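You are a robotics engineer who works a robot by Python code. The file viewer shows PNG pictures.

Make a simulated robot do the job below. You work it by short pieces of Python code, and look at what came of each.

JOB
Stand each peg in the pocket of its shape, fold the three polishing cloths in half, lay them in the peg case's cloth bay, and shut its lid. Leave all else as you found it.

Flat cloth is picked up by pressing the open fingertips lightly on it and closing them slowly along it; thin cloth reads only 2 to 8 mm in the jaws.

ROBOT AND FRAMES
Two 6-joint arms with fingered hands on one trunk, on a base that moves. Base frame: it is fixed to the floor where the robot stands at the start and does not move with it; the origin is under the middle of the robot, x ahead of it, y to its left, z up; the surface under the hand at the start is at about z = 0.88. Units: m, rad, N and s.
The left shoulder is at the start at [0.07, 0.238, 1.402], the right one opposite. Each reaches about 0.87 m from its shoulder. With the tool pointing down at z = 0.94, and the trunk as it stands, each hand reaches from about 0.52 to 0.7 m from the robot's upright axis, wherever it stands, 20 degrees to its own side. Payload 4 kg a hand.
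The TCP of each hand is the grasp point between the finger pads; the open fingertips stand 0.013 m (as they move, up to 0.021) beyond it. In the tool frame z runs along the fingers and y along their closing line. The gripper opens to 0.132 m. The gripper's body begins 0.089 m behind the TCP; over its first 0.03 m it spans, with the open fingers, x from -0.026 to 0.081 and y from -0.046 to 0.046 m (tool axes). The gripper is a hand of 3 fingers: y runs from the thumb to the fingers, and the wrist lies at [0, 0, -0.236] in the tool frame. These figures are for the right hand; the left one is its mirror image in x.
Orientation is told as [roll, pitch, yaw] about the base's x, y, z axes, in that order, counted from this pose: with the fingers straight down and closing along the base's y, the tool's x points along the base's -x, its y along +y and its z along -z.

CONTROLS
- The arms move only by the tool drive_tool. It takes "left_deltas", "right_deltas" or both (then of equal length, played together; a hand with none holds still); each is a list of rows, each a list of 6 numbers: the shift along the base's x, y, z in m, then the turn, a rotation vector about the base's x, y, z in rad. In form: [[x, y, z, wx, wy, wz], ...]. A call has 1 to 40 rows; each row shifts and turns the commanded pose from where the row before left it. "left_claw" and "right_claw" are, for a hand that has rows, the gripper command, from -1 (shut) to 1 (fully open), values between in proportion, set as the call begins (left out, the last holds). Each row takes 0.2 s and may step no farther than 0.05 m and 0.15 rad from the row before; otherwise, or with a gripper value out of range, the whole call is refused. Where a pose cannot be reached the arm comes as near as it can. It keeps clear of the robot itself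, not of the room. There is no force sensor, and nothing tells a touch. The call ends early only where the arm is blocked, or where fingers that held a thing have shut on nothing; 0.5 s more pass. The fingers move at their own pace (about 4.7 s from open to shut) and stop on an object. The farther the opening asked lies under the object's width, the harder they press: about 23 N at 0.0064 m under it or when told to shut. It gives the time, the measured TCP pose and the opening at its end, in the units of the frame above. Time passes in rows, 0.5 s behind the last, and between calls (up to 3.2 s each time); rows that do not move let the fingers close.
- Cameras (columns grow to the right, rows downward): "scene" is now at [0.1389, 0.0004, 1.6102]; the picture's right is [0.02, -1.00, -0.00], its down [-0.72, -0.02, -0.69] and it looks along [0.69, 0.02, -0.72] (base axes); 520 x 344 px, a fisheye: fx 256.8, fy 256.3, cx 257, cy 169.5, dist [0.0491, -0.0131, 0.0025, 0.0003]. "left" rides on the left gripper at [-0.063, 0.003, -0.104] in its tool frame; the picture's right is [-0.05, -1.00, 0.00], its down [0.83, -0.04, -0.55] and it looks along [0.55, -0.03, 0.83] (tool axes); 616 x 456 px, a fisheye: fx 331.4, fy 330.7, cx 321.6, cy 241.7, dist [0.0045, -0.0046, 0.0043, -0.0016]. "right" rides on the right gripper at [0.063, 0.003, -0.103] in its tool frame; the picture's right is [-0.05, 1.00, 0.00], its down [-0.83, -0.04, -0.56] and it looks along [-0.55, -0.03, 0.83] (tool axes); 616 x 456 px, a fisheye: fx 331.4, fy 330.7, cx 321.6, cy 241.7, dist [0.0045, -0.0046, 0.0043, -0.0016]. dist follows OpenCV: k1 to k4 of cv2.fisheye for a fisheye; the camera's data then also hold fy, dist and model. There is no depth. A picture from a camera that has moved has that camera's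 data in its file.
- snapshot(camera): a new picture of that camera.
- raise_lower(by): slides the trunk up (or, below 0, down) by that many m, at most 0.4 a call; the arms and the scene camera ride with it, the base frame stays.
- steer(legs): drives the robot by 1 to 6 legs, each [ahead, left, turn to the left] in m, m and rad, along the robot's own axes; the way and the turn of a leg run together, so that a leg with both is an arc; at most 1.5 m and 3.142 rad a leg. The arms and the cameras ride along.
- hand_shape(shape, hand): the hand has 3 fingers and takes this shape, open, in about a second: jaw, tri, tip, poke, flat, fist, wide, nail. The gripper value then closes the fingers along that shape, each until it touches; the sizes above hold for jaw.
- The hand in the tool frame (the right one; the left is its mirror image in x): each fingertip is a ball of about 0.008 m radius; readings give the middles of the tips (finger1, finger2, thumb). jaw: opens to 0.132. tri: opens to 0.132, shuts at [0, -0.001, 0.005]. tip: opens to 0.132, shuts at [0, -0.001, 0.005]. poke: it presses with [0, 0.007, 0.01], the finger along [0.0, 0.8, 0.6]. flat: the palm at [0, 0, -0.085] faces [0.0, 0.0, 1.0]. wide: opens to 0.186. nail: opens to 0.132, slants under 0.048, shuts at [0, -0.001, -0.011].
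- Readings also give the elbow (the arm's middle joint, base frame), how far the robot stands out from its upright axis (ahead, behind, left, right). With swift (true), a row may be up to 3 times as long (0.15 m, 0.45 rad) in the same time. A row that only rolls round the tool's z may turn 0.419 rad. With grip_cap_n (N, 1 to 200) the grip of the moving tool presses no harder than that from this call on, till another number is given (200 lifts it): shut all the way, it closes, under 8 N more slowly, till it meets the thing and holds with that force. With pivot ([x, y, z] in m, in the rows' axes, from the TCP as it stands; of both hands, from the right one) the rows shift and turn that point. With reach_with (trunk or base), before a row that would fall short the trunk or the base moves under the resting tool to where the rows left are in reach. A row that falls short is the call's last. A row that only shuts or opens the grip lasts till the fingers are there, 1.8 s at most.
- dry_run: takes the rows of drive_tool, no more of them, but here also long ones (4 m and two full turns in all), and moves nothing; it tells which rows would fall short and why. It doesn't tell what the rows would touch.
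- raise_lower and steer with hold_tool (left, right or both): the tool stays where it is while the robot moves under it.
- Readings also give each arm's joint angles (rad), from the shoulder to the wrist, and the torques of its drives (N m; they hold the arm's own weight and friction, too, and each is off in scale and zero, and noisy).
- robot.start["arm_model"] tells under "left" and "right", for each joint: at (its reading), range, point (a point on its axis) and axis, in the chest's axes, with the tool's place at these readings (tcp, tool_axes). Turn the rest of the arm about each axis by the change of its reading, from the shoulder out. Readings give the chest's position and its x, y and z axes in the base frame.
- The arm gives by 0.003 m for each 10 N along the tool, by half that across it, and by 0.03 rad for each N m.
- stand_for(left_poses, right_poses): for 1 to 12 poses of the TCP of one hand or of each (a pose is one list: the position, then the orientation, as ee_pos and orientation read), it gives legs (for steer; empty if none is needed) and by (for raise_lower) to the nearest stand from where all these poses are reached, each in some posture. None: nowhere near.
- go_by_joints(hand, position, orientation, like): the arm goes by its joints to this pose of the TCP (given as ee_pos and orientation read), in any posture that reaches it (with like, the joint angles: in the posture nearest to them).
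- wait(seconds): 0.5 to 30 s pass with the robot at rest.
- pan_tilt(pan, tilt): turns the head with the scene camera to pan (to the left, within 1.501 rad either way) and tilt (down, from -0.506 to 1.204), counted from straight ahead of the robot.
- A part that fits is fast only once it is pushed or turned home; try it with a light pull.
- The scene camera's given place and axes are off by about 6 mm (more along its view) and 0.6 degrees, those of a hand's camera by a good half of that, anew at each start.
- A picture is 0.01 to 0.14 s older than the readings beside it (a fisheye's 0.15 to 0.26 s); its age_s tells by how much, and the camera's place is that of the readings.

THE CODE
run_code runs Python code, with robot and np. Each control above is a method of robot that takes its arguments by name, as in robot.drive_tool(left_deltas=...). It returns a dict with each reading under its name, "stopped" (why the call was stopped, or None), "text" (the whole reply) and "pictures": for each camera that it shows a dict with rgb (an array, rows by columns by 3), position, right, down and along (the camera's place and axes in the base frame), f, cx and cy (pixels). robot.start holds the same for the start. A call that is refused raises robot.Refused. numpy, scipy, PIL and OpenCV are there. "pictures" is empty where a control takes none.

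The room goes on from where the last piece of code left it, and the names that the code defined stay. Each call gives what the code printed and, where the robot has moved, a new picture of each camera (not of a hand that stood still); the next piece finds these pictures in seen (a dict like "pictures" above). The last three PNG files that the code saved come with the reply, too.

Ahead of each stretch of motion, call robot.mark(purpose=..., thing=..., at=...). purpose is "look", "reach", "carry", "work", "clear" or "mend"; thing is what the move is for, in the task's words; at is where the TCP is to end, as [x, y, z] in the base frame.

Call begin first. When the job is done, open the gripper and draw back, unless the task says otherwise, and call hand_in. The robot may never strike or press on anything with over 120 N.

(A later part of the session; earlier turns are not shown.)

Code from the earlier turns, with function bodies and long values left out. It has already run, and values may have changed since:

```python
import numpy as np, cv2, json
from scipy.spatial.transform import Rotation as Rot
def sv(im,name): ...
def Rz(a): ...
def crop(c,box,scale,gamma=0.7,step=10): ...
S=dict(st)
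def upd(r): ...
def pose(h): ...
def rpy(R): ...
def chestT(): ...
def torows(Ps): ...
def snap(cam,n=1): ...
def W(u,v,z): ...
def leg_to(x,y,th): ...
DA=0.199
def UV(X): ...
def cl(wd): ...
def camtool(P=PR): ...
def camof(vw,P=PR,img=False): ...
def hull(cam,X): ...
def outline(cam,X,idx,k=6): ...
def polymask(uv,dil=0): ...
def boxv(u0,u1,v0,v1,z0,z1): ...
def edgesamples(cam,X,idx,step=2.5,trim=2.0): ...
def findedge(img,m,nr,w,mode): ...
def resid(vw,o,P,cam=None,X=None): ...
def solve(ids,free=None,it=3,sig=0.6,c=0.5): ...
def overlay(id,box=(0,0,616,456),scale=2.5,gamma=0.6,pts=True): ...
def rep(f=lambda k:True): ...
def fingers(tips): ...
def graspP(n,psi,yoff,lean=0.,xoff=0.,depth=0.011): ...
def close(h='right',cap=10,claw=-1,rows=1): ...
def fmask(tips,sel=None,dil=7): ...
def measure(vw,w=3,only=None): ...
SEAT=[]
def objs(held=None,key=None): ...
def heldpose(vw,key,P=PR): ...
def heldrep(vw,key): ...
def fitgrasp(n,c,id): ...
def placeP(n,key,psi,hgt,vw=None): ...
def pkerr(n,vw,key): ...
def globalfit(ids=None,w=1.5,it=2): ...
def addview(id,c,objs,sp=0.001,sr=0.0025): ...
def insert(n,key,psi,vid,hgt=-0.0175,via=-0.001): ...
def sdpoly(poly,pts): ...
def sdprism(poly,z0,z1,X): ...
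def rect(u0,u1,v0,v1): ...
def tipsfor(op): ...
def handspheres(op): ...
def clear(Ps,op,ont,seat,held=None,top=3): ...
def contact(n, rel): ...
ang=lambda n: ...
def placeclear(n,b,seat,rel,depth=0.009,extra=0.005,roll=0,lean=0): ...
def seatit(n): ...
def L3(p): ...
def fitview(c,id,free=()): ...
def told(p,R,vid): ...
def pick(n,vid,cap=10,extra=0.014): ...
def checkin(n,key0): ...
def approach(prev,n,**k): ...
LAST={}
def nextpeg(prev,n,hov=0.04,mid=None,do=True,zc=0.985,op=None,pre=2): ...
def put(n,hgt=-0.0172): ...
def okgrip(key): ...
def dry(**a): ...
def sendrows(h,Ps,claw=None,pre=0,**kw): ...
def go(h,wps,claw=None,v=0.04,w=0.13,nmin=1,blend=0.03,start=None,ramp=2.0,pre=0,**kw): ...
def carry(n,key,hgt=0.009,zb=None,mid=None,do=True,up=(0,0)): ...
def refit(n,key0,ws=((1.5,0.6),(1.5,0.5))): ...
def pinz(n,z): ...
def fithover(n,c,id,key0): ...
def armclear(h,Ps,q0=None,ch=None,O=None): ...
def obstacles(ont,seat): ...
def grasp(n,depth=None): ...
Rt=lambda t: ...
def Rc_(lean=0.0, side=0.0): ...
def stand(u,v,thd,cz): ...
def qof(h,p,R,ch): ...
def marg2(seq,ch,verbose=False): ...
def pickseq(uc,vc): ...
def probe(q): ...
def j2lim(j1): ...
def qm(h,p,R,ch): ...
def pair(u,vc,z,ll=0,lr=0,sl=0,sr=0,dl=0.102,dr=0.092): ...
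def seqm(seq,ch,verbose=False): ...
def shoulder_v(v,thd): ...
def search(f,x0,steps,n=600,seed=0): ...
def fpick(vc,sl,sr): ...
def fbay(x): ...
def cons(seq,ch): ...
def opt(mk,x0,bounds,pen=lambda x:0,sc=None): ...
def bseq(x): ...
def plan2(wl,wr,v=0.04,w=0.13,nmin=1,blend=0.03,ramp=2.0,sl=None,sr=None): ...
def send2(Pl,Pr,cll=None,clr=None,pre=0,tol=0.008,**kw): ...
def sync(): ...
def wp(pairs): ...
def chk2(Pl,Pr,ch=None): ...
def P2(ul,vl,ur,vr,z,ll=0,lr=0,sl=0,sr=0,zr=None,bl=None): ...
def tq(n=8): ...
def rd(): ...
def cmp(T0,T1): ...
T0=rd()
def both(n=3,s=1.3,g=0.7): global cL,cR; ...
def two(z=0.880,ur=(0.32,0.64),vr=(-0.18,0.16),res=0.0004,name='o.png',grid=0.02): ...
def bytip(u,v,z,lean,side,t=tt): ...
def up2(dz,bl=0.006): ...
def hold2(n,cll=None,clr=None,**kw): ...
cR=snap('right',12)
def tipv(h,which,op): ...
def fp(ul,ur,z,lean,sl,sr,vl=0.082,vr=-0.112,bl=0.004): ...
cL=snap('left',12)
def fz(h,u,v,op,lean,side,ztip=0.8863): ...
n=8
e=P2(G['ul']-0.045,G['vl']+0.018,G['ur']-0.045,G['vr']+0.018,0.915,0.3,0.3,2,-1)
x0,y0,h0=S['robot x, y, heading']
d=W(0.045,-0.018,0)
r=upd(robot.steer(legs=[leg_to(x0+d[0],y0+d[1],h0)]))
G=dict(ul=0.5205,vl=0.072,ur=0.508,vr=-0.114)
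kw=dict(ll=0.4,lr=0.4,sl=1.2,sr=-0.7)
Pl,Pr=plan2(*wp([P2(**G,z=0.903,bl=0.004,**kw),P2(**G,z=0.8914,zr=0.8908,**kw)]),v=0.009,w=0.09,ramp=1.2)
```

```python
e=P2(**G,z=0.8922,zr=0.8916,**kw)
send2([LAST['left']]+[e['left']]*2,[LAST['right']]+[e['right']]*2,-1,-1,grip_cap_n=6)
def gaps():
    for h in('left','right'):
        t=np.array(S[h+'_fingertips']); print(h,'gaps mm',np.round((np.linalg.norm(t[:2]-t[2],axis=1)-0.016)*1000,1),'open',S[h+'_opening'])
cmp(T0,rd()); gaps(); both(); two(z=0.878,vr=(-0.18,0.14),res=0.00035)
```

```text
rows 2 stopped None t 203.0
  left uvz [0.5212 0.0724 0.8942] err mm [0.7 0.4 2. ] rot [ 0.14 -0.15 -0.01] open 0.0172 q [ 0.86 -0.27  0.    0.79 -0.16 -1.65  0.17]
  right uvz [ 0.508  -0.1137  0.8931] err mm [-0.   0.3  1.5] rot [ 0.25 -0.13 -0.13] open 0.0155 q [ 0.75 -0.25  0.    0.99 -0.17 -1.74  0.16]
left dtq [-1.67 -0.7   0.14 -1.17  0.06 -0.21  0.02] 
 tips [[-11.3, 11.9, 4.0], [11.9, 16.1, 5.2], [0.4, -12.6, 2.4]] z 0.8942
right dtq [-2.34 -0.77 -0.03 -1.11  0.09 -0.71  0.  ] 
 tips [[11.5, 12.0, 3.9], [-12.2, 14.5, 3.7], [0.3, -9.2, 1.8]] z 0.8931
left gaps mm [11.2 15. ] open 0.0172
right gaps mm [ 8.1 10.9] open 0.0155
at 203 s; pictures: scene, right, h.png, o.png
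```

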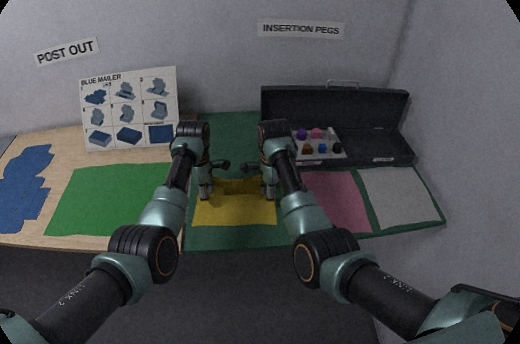

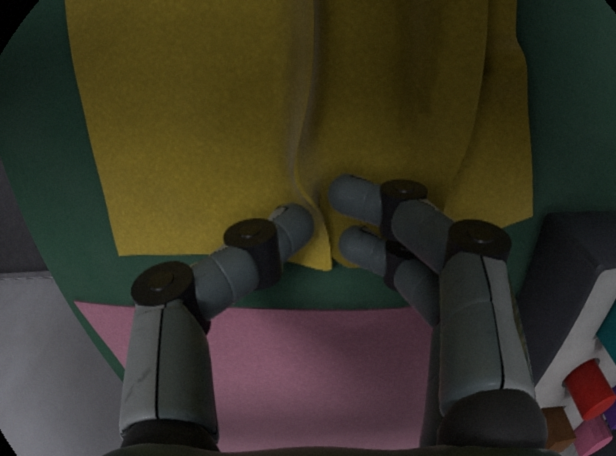

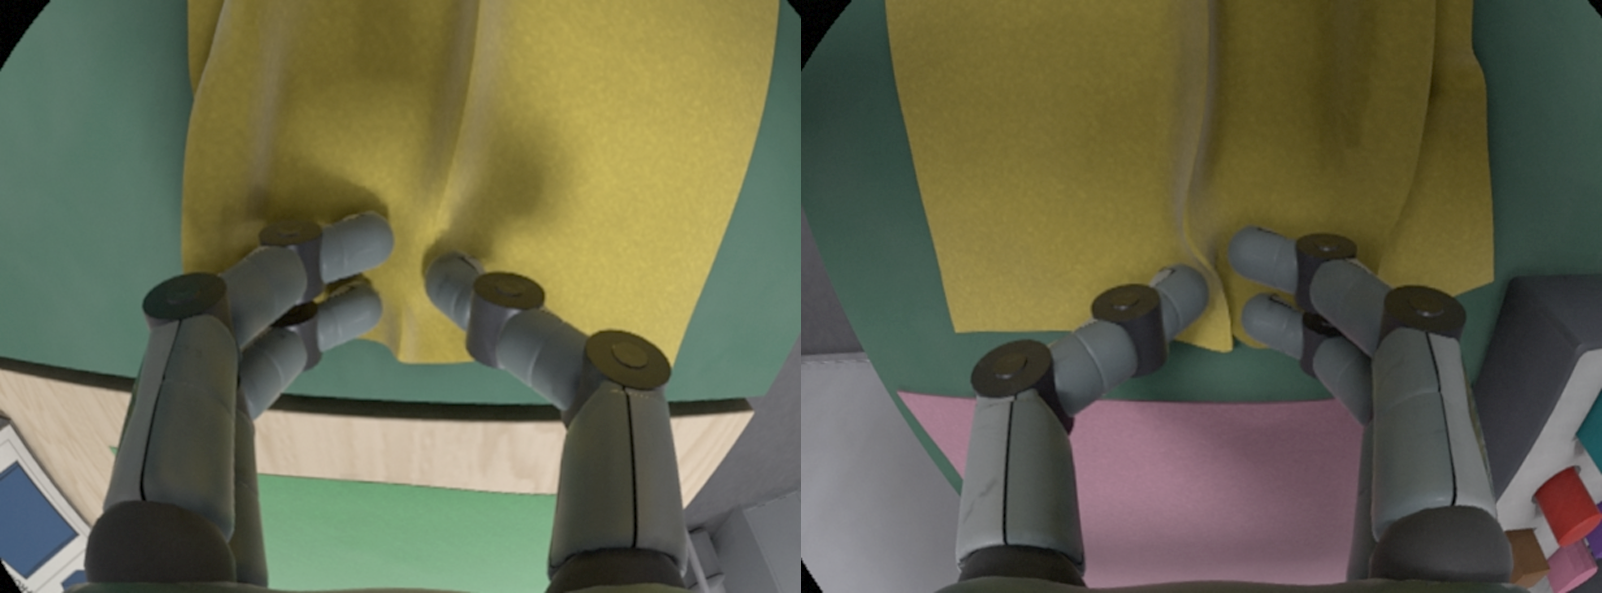

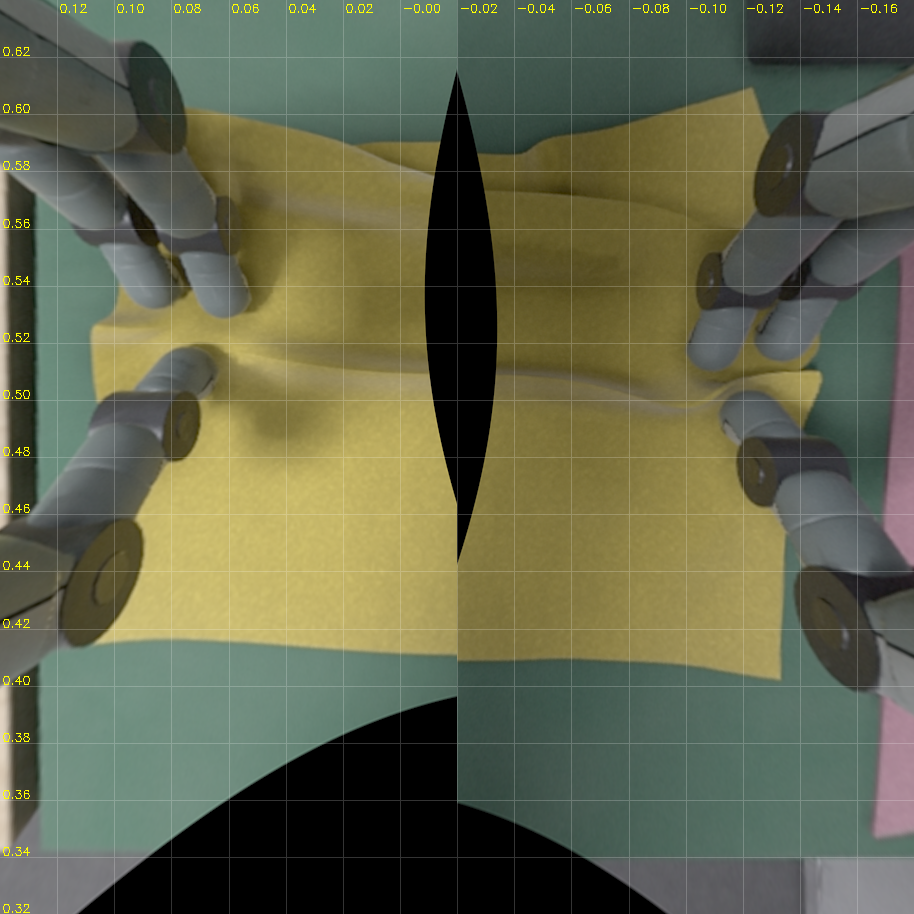

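```python
e=P2(**G,z=0.8927,zr=0.892,**kw)
send2([LAST['left']]+[e['left']]*3,[LAST['right']]+[e['right']]*3,-1,-1,grip_cap_n=10)
cmp(T0,rd()); gaps()
def zoom2(n=8):
    global cL,cR
    cL=snap('left',n); cR=snap('right',n)
    a=crop(cL,(220,110,420,300),4,0.55,20); b=crop(cR,(220,110,420,300),4,0.5,20); sv(np.hstack([a,b]),'z.png')
zoom2(); two(z=0.878,vr=(-0.18,0.14),res=0.00035)
```

```text
rows 3 stopped None t 204.6
  left uvz [0.5194 0.0726 0.8942] err mm [-1.1  0.6  1.5] rot [0.11 0.02 0.1 ] open 0.0089 q [ 0.85 -0.27  0.    0.8  -0.16 -1.66  0.17]
  right uvz [ 0.5067 -0.1135  0.8932] err mm [-1.3  0.5  1.2] rot [ 0.21  0.04 -0.13] open 0.0069 q [ 0.75 -0.25  0.    0.99 -0.17 -1.74  0.16]
left dtq [-1.01 -0.34  0.01 -0.88  0.07  0.04  0.  ] 
 tips [[-11.5, 7.5, 2.9], [11.9, 9.1, 2.9], [0.0, -7.7, 2.1]] z 0.8942
right dtq [-1.34 -0.76  0.01 -0.68  0.13 -0.08  0.  ] 
 tips [[12.2, 9.8, 4.1], [-12.7, 9.4, 3.7], [0.2, -6.7, 1.8]] z 0.8932
left gaps mm [3.1 4.6] open 0.0089
right gaps mm [4.5 4.7] open 0.0069
at 205 s; pictures: scene, right, left, z.png, o.png
```

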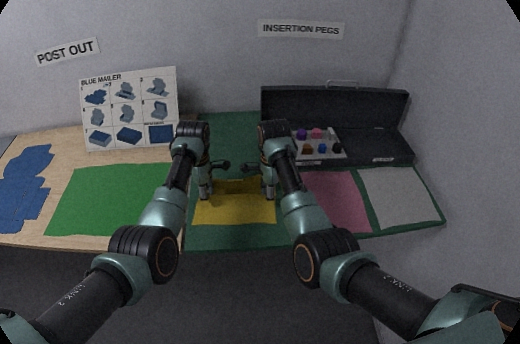

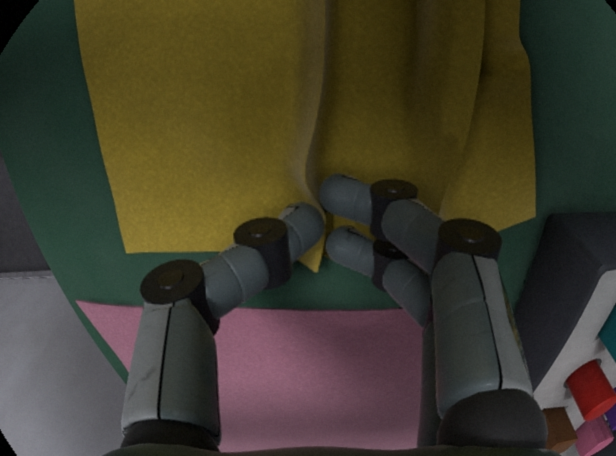

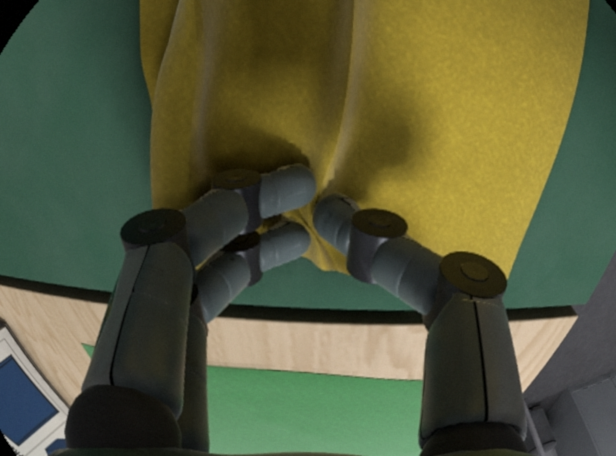

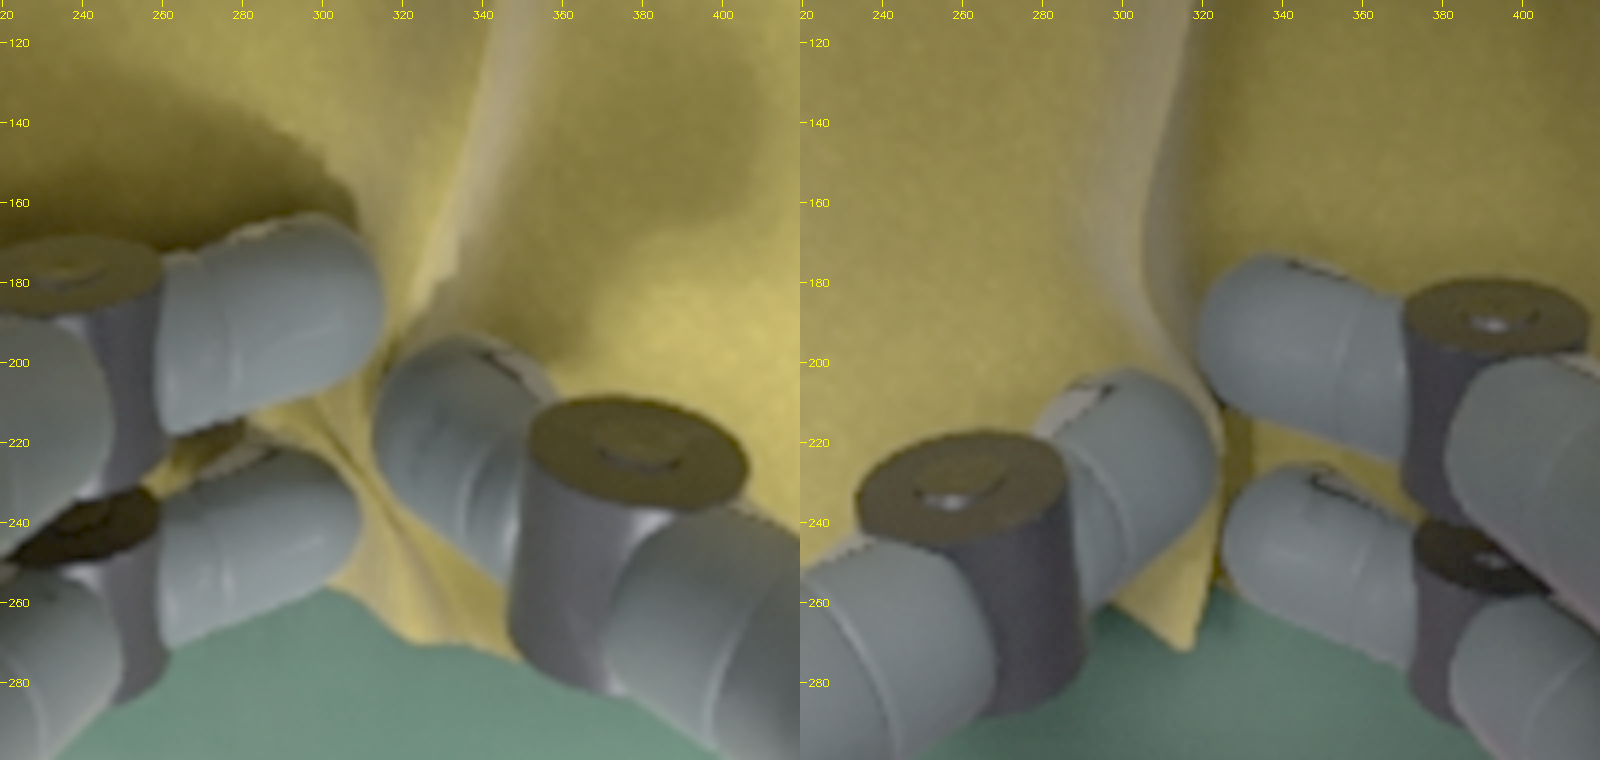

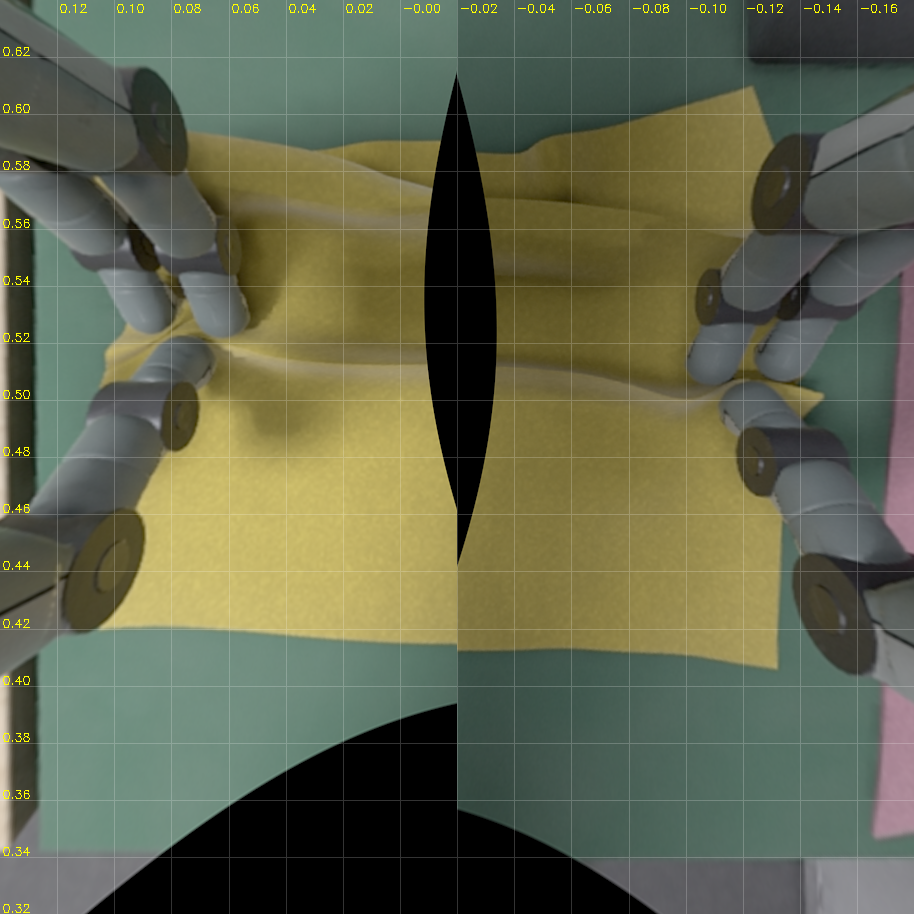

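```python
SEP=0.187; VB=-0.555
def PB(u,z,ll,lr,sl,sr,vb=None,sep=None,bl=None,du=0):
    vb=VB if vb is None else vb; sep=SEP if sep is None else sep
    return P2(u+du,vb+sep/2,u-du,vb-sep/2,z,ll,lr,sl,sr,bl=bl)
for (u,z,l) in [(0.682,0.925,20),(0.675,0.925,20),(0.675,0.925,10),(0.67,0.925,10),(0.67,0.915,10),(0.665,0.925,10),(0.675,0.915,20),(0.67,0.93,15),(0.66,0.925,0),(0.665,0.91,0)]:
    print(u,z,l,[clear([PB(u,z,l,l,0,-4)['right']],o,[],SEAT,top=1) for o in(0.005,0.02)])
for (u,z,l) in [(0.775,1.0,25),(0.775,1.0,35),(0.775,1.0,42),(0.70,1.07,20)]:
    print(u,z,l,clear([PB(u,z,l,l,0,-4)['right']],0.005,[],SEAT,top=3))
```

```text
0.682 0.925 20 [[('case', -14.4)], [('case', -16.9)]]
0.675 0.925 20 [[('case', -14.4)], [('case', -16.9)]]
0.675 0.925 10 [[('case', -12.6)], [('case', -13.9)]]
0.67 0.925 10 [[('case', -12.6)], [('case', -13.9)]]
0.67 0.915 10 [[('case', -22.6)], [('case', -23.9)]]
0.665 0.925 10 [[('case', -12.6)], [('case', -13.9)]]
0.675 0.915 20 [[('case', -24.4)], [('case', -26.9)]]
0.67 0.93 15 [[('case', -8.5)], [('case', -10.5)]]
0.66 0.925 0 [[('case', -13.0)], [('case', -13.0)]]
0.665 0.91 0 [[('case', -28.0)], [('case', -28.0)]]
0.775 1.0 25 [('lidtop', 5.0), ('lidback', 14.5), ('case', 59.8)]
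0.775 1.0 35 [('lidtop', 14.3), ('lidback', 19.6), ('case', 58.5)]
0.775 1.0 42 [('lidtop', 19.8), ('lidback', 23.5), ('case', 57.7)]
0.7 1.07 20 [('lidtop', 60.1), ('lidback', 87.1), ('case', 130.6)]
at 205 s; pictures: none, as the robot has not moved
```

```python
def obstB():
    O=obstacles([],SEAT); O.pop('case')
    O['front']=(rect(0.617,0.622,-0.703,-0.119),0.876,0.9235)
    O['back']=(rect(0.783,0.787,-0.703,-0.119),0.876,0.9235)
    O['rwall']=(rect(0.617,0.787,-0.703,-0.699),0.876,0.9235)
    O['board']=(rect(0.617,0.787,-0.411,-0.119),0.876,0.9235)
    O['floor']=(rect(0.617,0.787,-0.703,-0.411),0.876,0.881)
    O['lidright']=(rect(0.786,0.826,-0.703,-0.698),0.92,1.093)
    O['room']=(rect(-1,1.2,-0.9,-0.74),0,2.5)
    return O
OB=obstB(); print({k:(np.round(np.min(v[0],0),3).tolist(),np.round(np.max(v[0],0),3).tolist(),v[1],v[2]) for k,v in OB.items() if not k.startswith('s_')})
def clearB(h,Ps,op,top=3,O=None):
    O=O or OB; best={}; ops=np.broadcast_to(op,len(Ps))
    for (p,R),o in zip(Ps,ops):
        Sp=handspheres(o).copy()
        if h=='left': Sp[:,0]*=-1
        X=UV(Sp[:,:3]@R.T+p); r=Sp[:,3]
        for k,(pl,z0,z1) in O.items(): best[k]=min(best.get(k,9),(sdprism(pl,z0,z1,X)-r).min())
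    return [(k,round(float(v)*1000,1)) for k,v in sorted(best.items(),key=lambda kv:kv[1])[:top]]
for (u,z,l) in [(0.682,0.925,20),(0.675,0.925,20),(0.675,0.925,10),(0.67,0.925,10),(0.67,0.915,10),(0.665,0.925,10),(0.675,0.915,20),(0.67,0.93,15),(0.66,0.925,0),(0.665,0.91,0)]:
    print(u,z,l,[clearB('right',[PB(u,z,l,l,0,-4)['right']],o,top=1) for o in(0.005,0.02)])
```

```text
{'lidtop': ([0.791, -0.713], [0.828, -0.119], 1.087, 1.093), 'lidside': ([0.786, -0.124], [0.826, -0.119], 0.92, 1.093), 'lidback': ([0.818, -0.713], [0.828, -0.119], 0.92, 1.093), 'handle': ([0.808, -0.485], [0.821, -0.348], 1.09, 1.124), 'wall': ([0.997, -1.0], [1.2, 1.0], 0, 3), 'front': ([0.617, -0.703], [0.622, -0.119], 0.876, 0.9235), 'back': ([0.783, -0.703], [0.787, -0.119], 0.876, 0.9235), 'rwall': ([0.617, -0.703], [0.787, -0.699], 0.876, 0.9235), 'board': ([0.617, -0.411], [0.787, -0.119], 0.876, 0.9235), 'floor': ([0.617, -0.703], [0.787, -0.411], 0.876, 0.881), 'lidright': ([0.786, -0.703], [0.826, -0.698], 0.92, 1.093), 'room': ([-1.0, -0.9], [1.2, -0.74], 0, 2.5)}
0.682 0.925 20 [[('front', 15.0)], [('front', 11.7)]]
0.675 0.925 20 [[('front', 10.7)], [('front', 7.3)]]
0.675 0.925 10 [[('front', 17.3)], [('front', 13.7)]]
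0.67 0.925 10 [[('front', 13.7)], [('front', 9.8)]]
0.67 0.915 10 [[('front', 7.0)], [('front', 3.3)]]
0.665 0.925 10 [[('front', 9.9)], [('front', 6.2)]]
0.675 0.915 20 [[('front', 3.0)], [('front', -0.4)]]
0.67 0.93 15 [[('front', 14.5)], [('front', 10.7)]]
0.66 0.925 0 [[('front', 11.1)], [('front', 6.6)]]
0.665 0.91 0 [[('front', 6.2)], [('front', 2.8)]]
at 205 s; pictures: none, as the robot has not moved
```

```python
CZ=1.3107
def mkB(x,cz=None):
    u,v,th,lc_l,lc_r,lt_l,lt_r,le_l,le_r,sl,sr,uc=x[:12]
    cz=x[12] if len(x)>12 else CZ
    seq=[PB(uc,1.068,lc_l,lc_r,sl,sr),PB(0.772,0.998,lt_l,lt_r,sl,sr),PB(0.712,0.932,(lt_l+2*le_l)/3,(lt_r+2*le_r)/3,sl,sr),PB(0.674,0.923,le_l,le_r,sl,sr),PB(0.68,0.97,le_l,le_r,sl,sr)]
    return seq,stand(u,v,th,cz)
x0=[0.027,-0.365,-20.7,15,20,27,42,15,15,14,-4,0.70]
bnds=[(-0.1,0.15),(-0.5,-0.3),(-35,-5),(0,35),(0,40),(27,45),(27,48),(5,18),(5,18),(0,16),(-10,5),(0.66,0.76)]
sc=[0.1,0.1,10,10,10,10,10,10,10,10,10,0.1]
xb,m=opt(mkB,x0,bnds,sc=sc); print(np.round(xb,3),m); seqm(*mkB(xb),True)
xb2,m=opt(mkB,list(xb)+[1.31],bnds+[(1.2,1.45)],sc=sc+[0.1]); print(np.round(xb2,3),m)
```

```text
[  0.034  -0.363 -17.791  16.098  24.939  27.     48.      5.     18.     16.    -10.      0.725] 0.10779220097084218
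   left 0.108 [ 0.88 -0.18  0.    1.27  0.01 -1.79  0.47]
   right 0.127 [ 1.1  -0.2   0.    0.82  0.13 -1.52 -0.09]
   left 0.125 [ 0.78 -0.18  0.    1.16 -0.08 -1.42  0.46]
   right 0.108 [ 0.83 -0.21  0.    0.92  0.17 -0.96 -0.17]
   left 0.123 [ 0.72 -0.17  0.    1.12  0.04 -1.55  0.44]
   right 0.127 [ 0.86 -0.19  0.    0.82  0.13 -1.24 -0.17]
   left 0.108 [ 0.69 -0.17  0.    1.17  0.09 -1.67  0.44]
   right 0.132 [ 0.86 -0.18  0.    0.84  0.1  -1.43 -0.16]
   left 0.116 [ 0.75 -0.17  0.    1.21  0.09 -1.77  0.46]
   right 0.141 [ 0.91 -0.19  0.    0.89  0.1  -1.53 -0.14]
[ -0.004  -0.362 -13.51   28.035  39.345  29.417  48.      5.     18.     16.      5.      0.757   1.231] 0.12159116921515868
at 205 s; pictures: none, as the robot has not moved
```

```python
bnds=[(-0.1,0.15),(-0.5,-0.3),(-35,-5),(0,25),(0,28),(27,40),(27,43),(8,16),(8,16),(0,8),(-3,3),(0.66,0.74)]
xb,m=opt(mkB,[0.03,-0.365,-20,15,22,27,42,10,15,8,-3,0.72],bnds,sc=sc); print(np.round(xb,3),m); seqm(*mkB(xb),True)
print(shoulder_v(xb[1],xb[2]))
seq,chB=mkB(xb); ch=chestT()
def rel(pr,chF,chT):
    # pose pair as carried from stand chF to stand chT
    return {h:(chT[0]+chT[1]@chF[1].T@(pr[h][0]-chF[0]),chT[1]@chF[1].T@pr[h][1]) for h in('left','right')}
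car=rel(seq[0],chB,ch)
for h in car: print(h,np.round(UV(car[h][0]),3),np.round(np.degrees(rpy(car[h][1])),1))
print(UV(ch[0]))
```

```text
[  0.035  -0.364 -19.433  15.     22.     27.     43.      8.     16.      8.     -3.      0.72 ] 0.062488323999450646
   left 0.071 [ 0.91 -0.21  0.    1.24 -0.13 -1.86  0.45]
   right 0.094 [ 1.15 -0.27  0.    0.73 -0.02 -1.52 -0.1 ]
   left 0.114 [ 0.81 -0.2   0.    1.14 -0.22 -1.47  0.45]
   right 0.062 [ 0.93 -0.27  0.    0.78  0.   -0.99 -0.16]
   left 0.09 [ 0.72 -0.2   0.    1.14 -0.14 -1.58  0.45]
   right 0.074 [ 0.93 -0.26  0.    0.7  -0.04 -1.22 -0.14]
   left 0.062 [ 0.67 -0.21  0.    1.2  -0.11 -1.7   0.44]
   right 0.069 [ 0.91 -0.26  0.    0.75 -0.07 -1.41 -0.14]
   left 0.079 [ 0.74 -0.21  0.    1.24 -0.1  -1.8   0.45]
   right 0.071 [ 0.96 -0.27  0.    0.8  -0.06 -1.51 -0.13]
-0.679999999995917
left [0.563 0.129 1.066] [ 14.9  -7.9 -58. ]
right [ 0.629 -0.046  1.066] [ 21.9   3.1 -58. ]
[-0.11205613 -0.02147146  1.3107    ]
at 205 s; pictures: none, as the robot has not moved
```

```python
def arc(leg,ch,n=20):
    out=[]
    for t in np.linspace(0,1,n+1):
        a=leg[2]*t; V=np.eye(2) if abs(a)<1e-5 else np.array([[np.sin(a),-(1-np.cos(a))],[1-np.cos(a),np.sin(a)]])/a
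        d=V@np.array(leg[:2])*t; out.append((ch[0]+ch[1]@np.r_[d,0],ch[1]@Rz(a)))
    return out
SB=(0.035,-0.362,-19.4)
chB=stand(*SB,CZ)
CAR=PB(0.715,1.08,16,24,8,-3); seqm([CAR],chB,True)
def legB():
    t=W(SB[0],SB[1],0); return leg_to(t[0],t[1],DA+np.radians(SB[2]))
ch=chestT(); x0,y0,h0=S['robot x, y, heading']; chS=(np.array([x0,y0,CZ]),Rz(h0)); print(ch[0]-chS[0])
car=rel(CAR,chB,chS)
path=[rel(car,chS,c_) for c_ in arc(legB(),chS)]
for h in('left','right'):
    print(h,clearB(h,[p[h] for p in path],0.005)); print(np.round([UV(p[h][0]) for p in path[::4]],3).tolist())
mid={h:(0.72*LAST[h][0]+0.28*car[h][0]+[0,0,0.04],Rot.from_rotvec(0.25*Rot.from_matrix(car[h][1]@LAST[h][1].T).as_rotvec()).as_matrix()@LAST[h][1]) for h in car}; mid['bl']=0.04
Pl,Pr=plan2(*wp([up2(0.035,0.02),mid,car]),v=0.025,w=0.09,ramp=3); chk2(Pl,Pr)
print(robot.dry_run(left_deltas=torows(Pl),right_deltas=torows(Pr))['text'][:200])
print(np.round([np.linalg.norm(a[0]-b[0]) for a,b in zip(Pl,Pr)],3)); print(np.round([UV(p)[2] for p,R in Pr],3)); print(clearB('right',Pr,0.005))
```

```text
left 0.059 [ 0.91 -0.23  0.    1.28 -0.16 -1.89  0.44]
   right 0.085 [ 1.1  -0.28  0.    0.87 -0.03 -1.57 -0.11]
[0.0042 0.0028 0.    ]
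left [('lidtop', 44.2), ('handle', 58.2), ('lidback', 70.9)]
[[0.555, 0.123, 1.08], [0.603, 0.012, 1.08], [0.644, -0.103, 1.08], [0.676, -0.221, 1.08], [0.7, -0.34, 1.08], [0.715, -0.461, 1.08]]
right [('room', 32.2), ('lidtop', 47.9), ('lidright', 54.7)]
[[0.621, -0.052, 1.08], [0.657, -0.168, 1.08], [0.684, -0.286, 1.08], [0.703, -0.406, 1.08], [0.713, -0.527, 1.08], [0.715, -0.648, 1.08]]
left rows 12 ok True margin 0.11 j7 0.17..0.44 maxstep 0.08 end [ 0.9  -0.23  0.    1.31 -0.17 -1.9   0.44]
   j2 margin 0.047  j6 min -1.90  j4 min 0.74
right rows 12 ok True margin 0.12 j7 -0.12..0.17 maxstep 0.04 end [ 1.08 -0.28  0.    0.91 -0.03 -1.59 -0.12]
   j2 margin 0.050  j6 min -1.82  j4 min 0.91
every row is in reach
left fingertips at the last pose, as now bent (base frame): [[0.532, 0.225, 1.082], [0.521, 0.246, 1.078], [0.513, 0.226, 1.077]]
right fingertips at the last pose, as now bent (
[0.186 0.186 0.186 0.186 0.184 0.184 0.183 0.183 0.183 0.184 0.185 0.186 0.187]
[0.892 0.899 0.913 0.935 0.956 0.976 0.995 1.013 1.031 1.048 1.065 1.075 1.08 ]
[('front', 61.0), ('board', 61.0), ('s_teal', 91.5)]
at 205 s; pictures: scene
```

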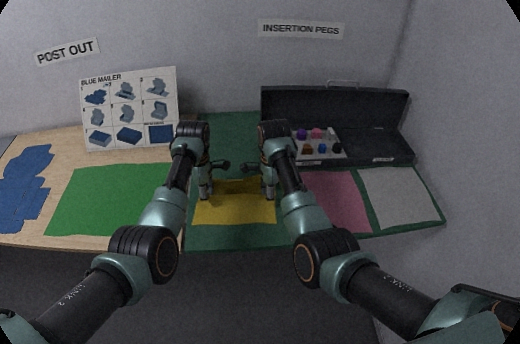

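```python
robot.mark(purpose='work',thing='yellow polishing cloth: lift by the midline so it folds in half',at=[float(x) for x in car['right'][0]])
Pl,Pr=plan2(*wp([up2(0.035,0.02),mid,car]),v=0.018,w=0.09,ramp=3)
k=int(np.argmin([abs(p[2]-0.945) for p,R in Pr])); print(k,len(Pr))
restL,restR=Pl[k:],Pr[k:]
send2(Pl[:k+1],Pr[:k+1]); gaps(); both()
```

```text
4 17
rows 4 stopped None t 206.0
  left uvz [0.5212 0.0758 0.9405] err mm [-1.4  0.6  1. ] rot [ 0.1  -0.05 -0.01] open 0.0033 q [ 0.85 -0.28  0.    0.95 -0.17 -1.78  0.17]
  right uvz [ 0.5138 -0.1097  0.9392] err mm [-0.8  0.6  0.4] rot [-0.26  0.15 -0.11] open 0.0046 q [ 0.79 -0.27  0.    1.06 -0.18 -1.83  0.14]
left gaps mm [1.1 1.7] open 0.0033
right gaps mm [3.9 3.4] open 0.0046
at 206 s; pictures: scene, right, left, h.png
```

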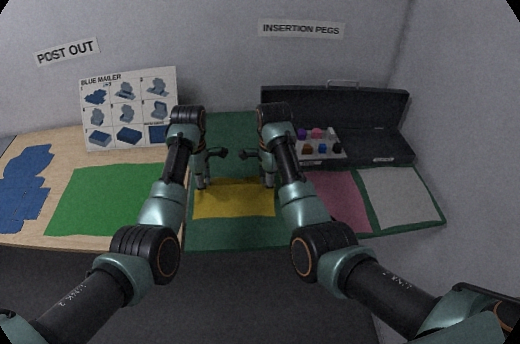

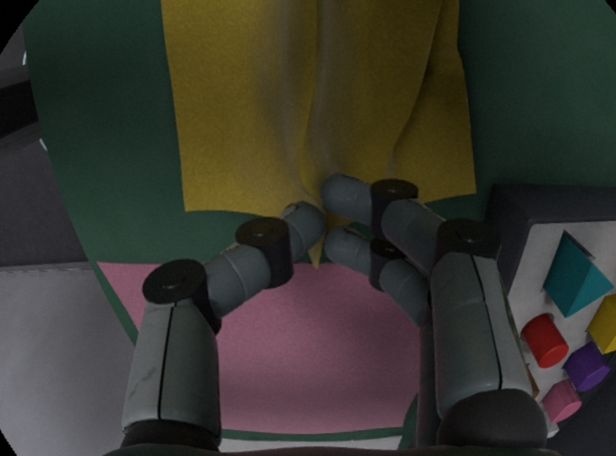

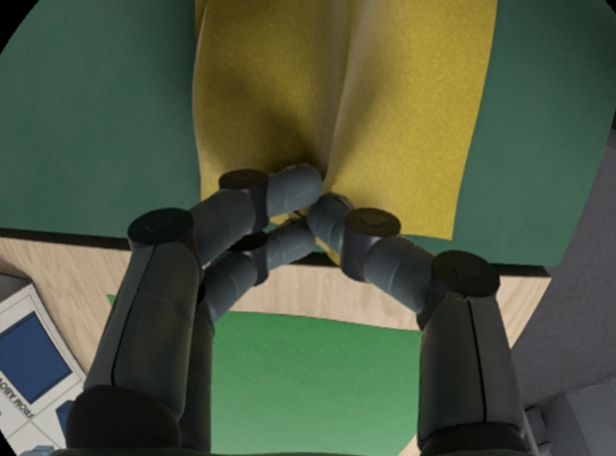

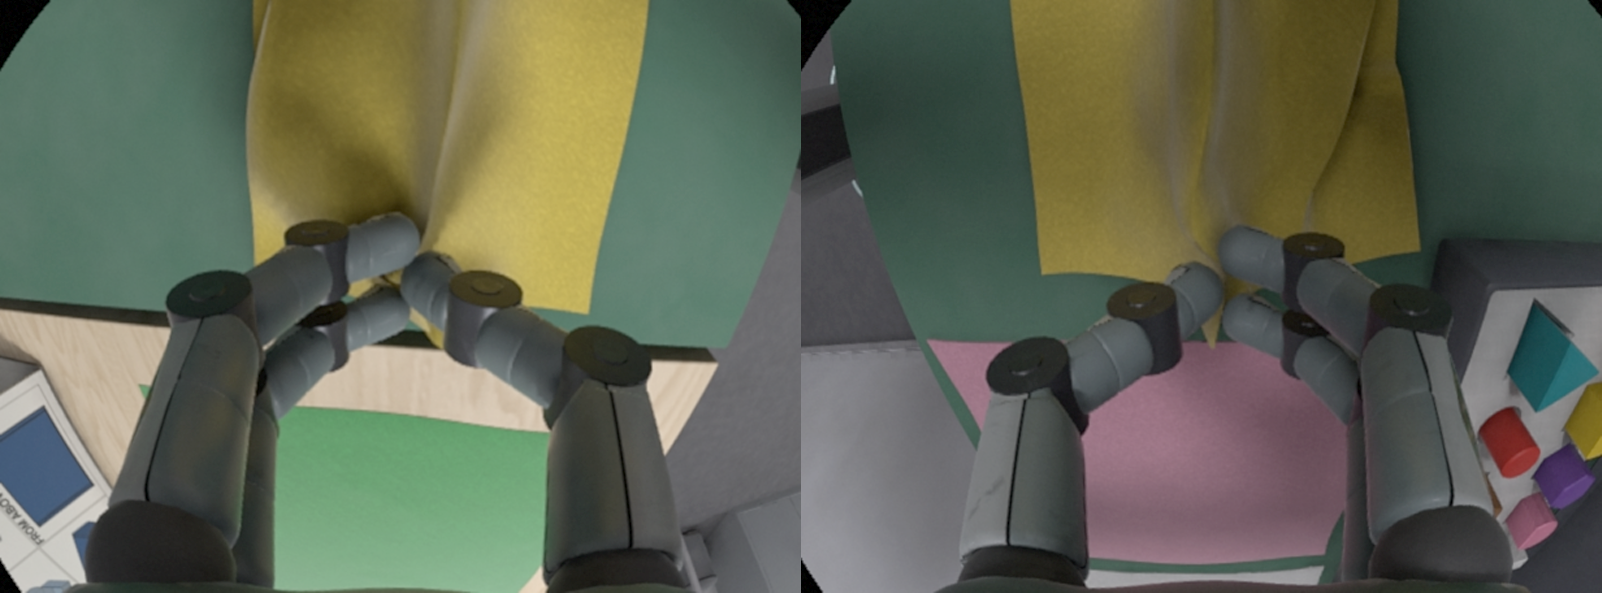

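```python
send2(restL,restR,grip_cap_n=5); gaps(); both()
cs=snap('scene',8); sv(crop(cs,(130,70,330,240),5,0.7,20),'s.png')
```

```text
rows 12 stopped None t 209.7
  left uvz [0.554  0.1243 1.0803] err mm [-0.6  0.9  0.3] rot [ 0.09 -0.19 -0.02] open 0.0007 q [ 0.88 -0.24  0.    1.35 -0.18 -1.92  0.43]
  right uvz [ 0.6201 -0.0511  1.0811] err mm [-0.5  0.4  1.1] rot [ 0.33 -0.14  0.11] open 0.0036 q [ 1.06 -0.29  0.    0.96 -0.04 -1.61 -0.12]
left gaps mm [-0.9  1.1] open 0.0007
right gaps mm [3.1 3.8] open 0.0036
at 210 s; pictures: scene, right, left, h.png, s.png
```

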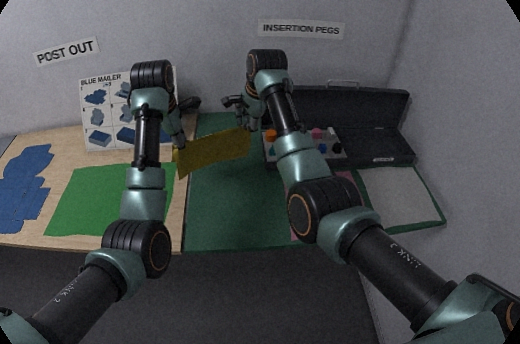

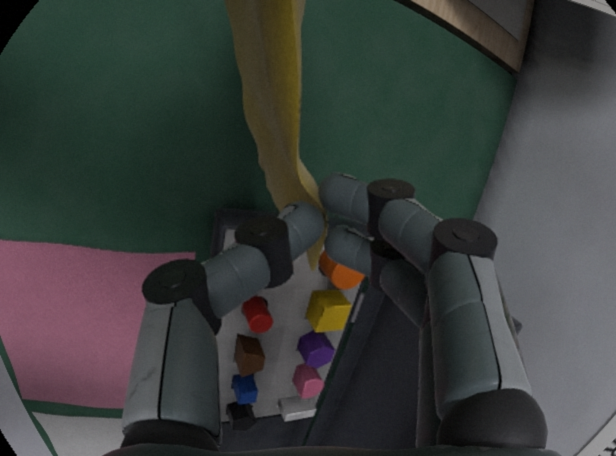

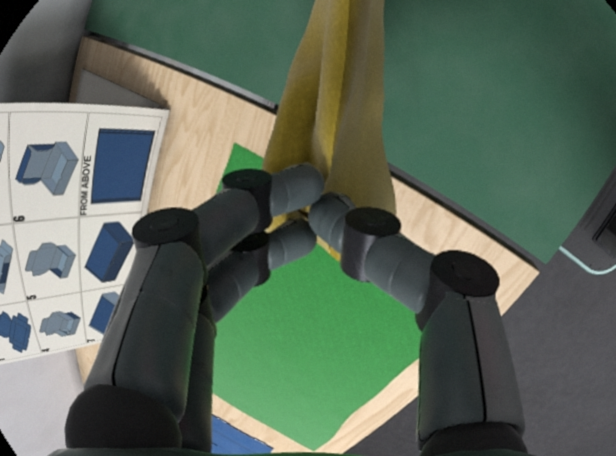

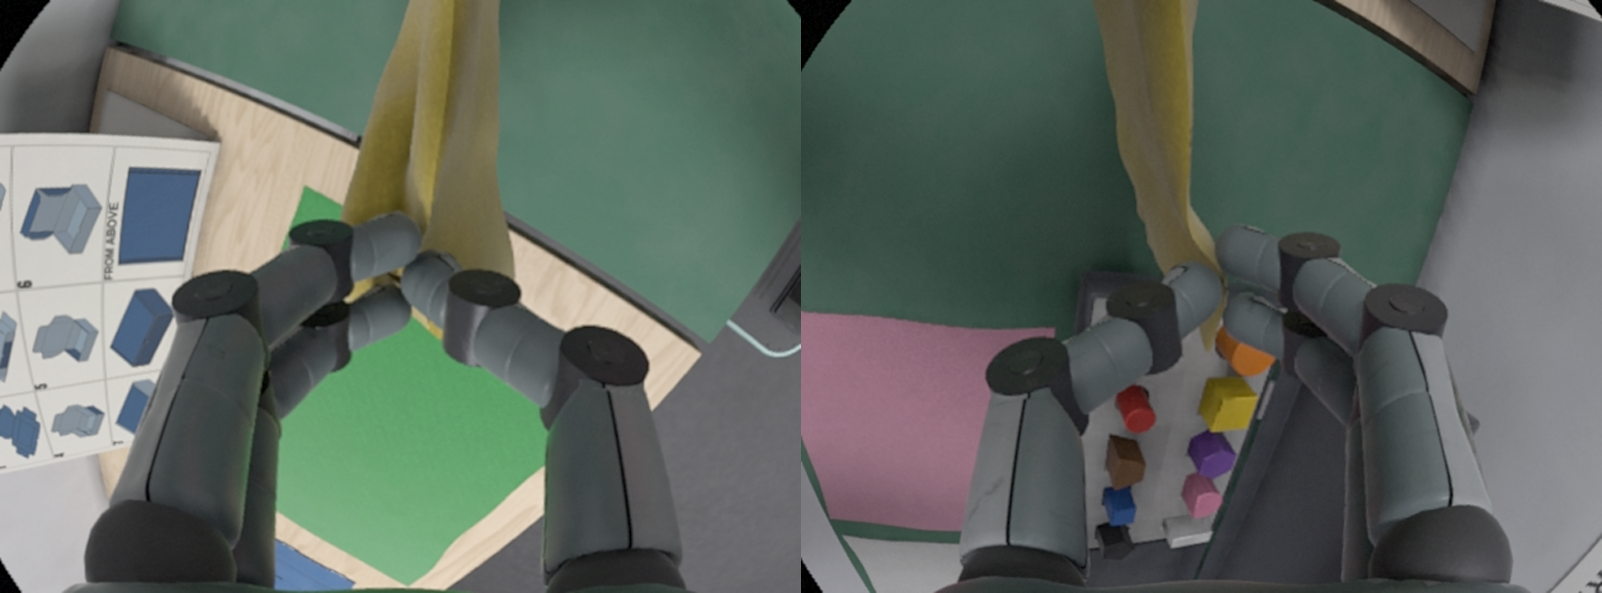

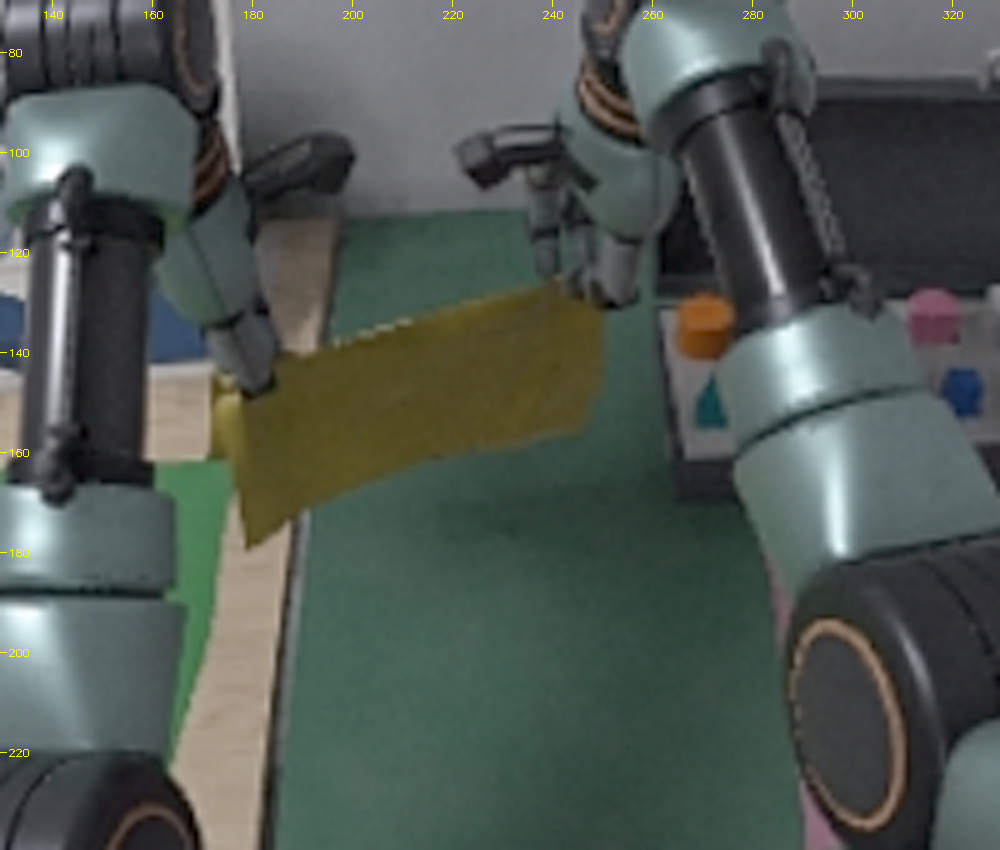

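```python
robot.mark(purpose='carry',thing='yellow polishing cloth to the cloth bay',at=[float(x) for x in PB(0.674,0.923,8,16,8,-3)['right'][0]])
def drive(leg):
    x0,y0,h0=S['robot x, y, heading']; c0=(np.array([x0,y0,0]),Rz(h0))
    r=upd(robot.steer(legs=leg)); x1,y1,h1=S['robot x, y, heading']
    print('stopped',r['stopped'],'t',S['t'],'stand',np.round(UV(np.array([x1,y1,0])),4),'theta',round(np.degrees(h1-DA),2)); sync()
    for h in('left','right'): print(' ',h,np.round(UV(pose(h)[0]),4),S[h+'_opening'],np.round(np.degrees(S[h+'_orientation']),1))
    return r
print(legB())
drive([legB()]); gaps(); both()
cs=snap('scene',8); sv(crop(cs,(130,50,330,220),5,0.7,20),'s.png')
```

```text
[0.20420833916391806, -0.312247563068414, -0.36059387488689987]
stopped None t 212.8 stand [ 0.0371 -0.3645  0.    ] theta -19.6
  left [ 0.7166 -0.467   1.0805] 0.0007 [ 16.2  -8.  -78.8]
  right [ 0.7156 -0.6546  1.0815] 0.0036 [ 24.2   3.  -78.6]
left gaps mm [-0.9  1.1] open 0.0007
right gaps mm [3.1 3.8] open 0.0036
at 213 s; pictures: scene, right, left, h.png, s.png
```

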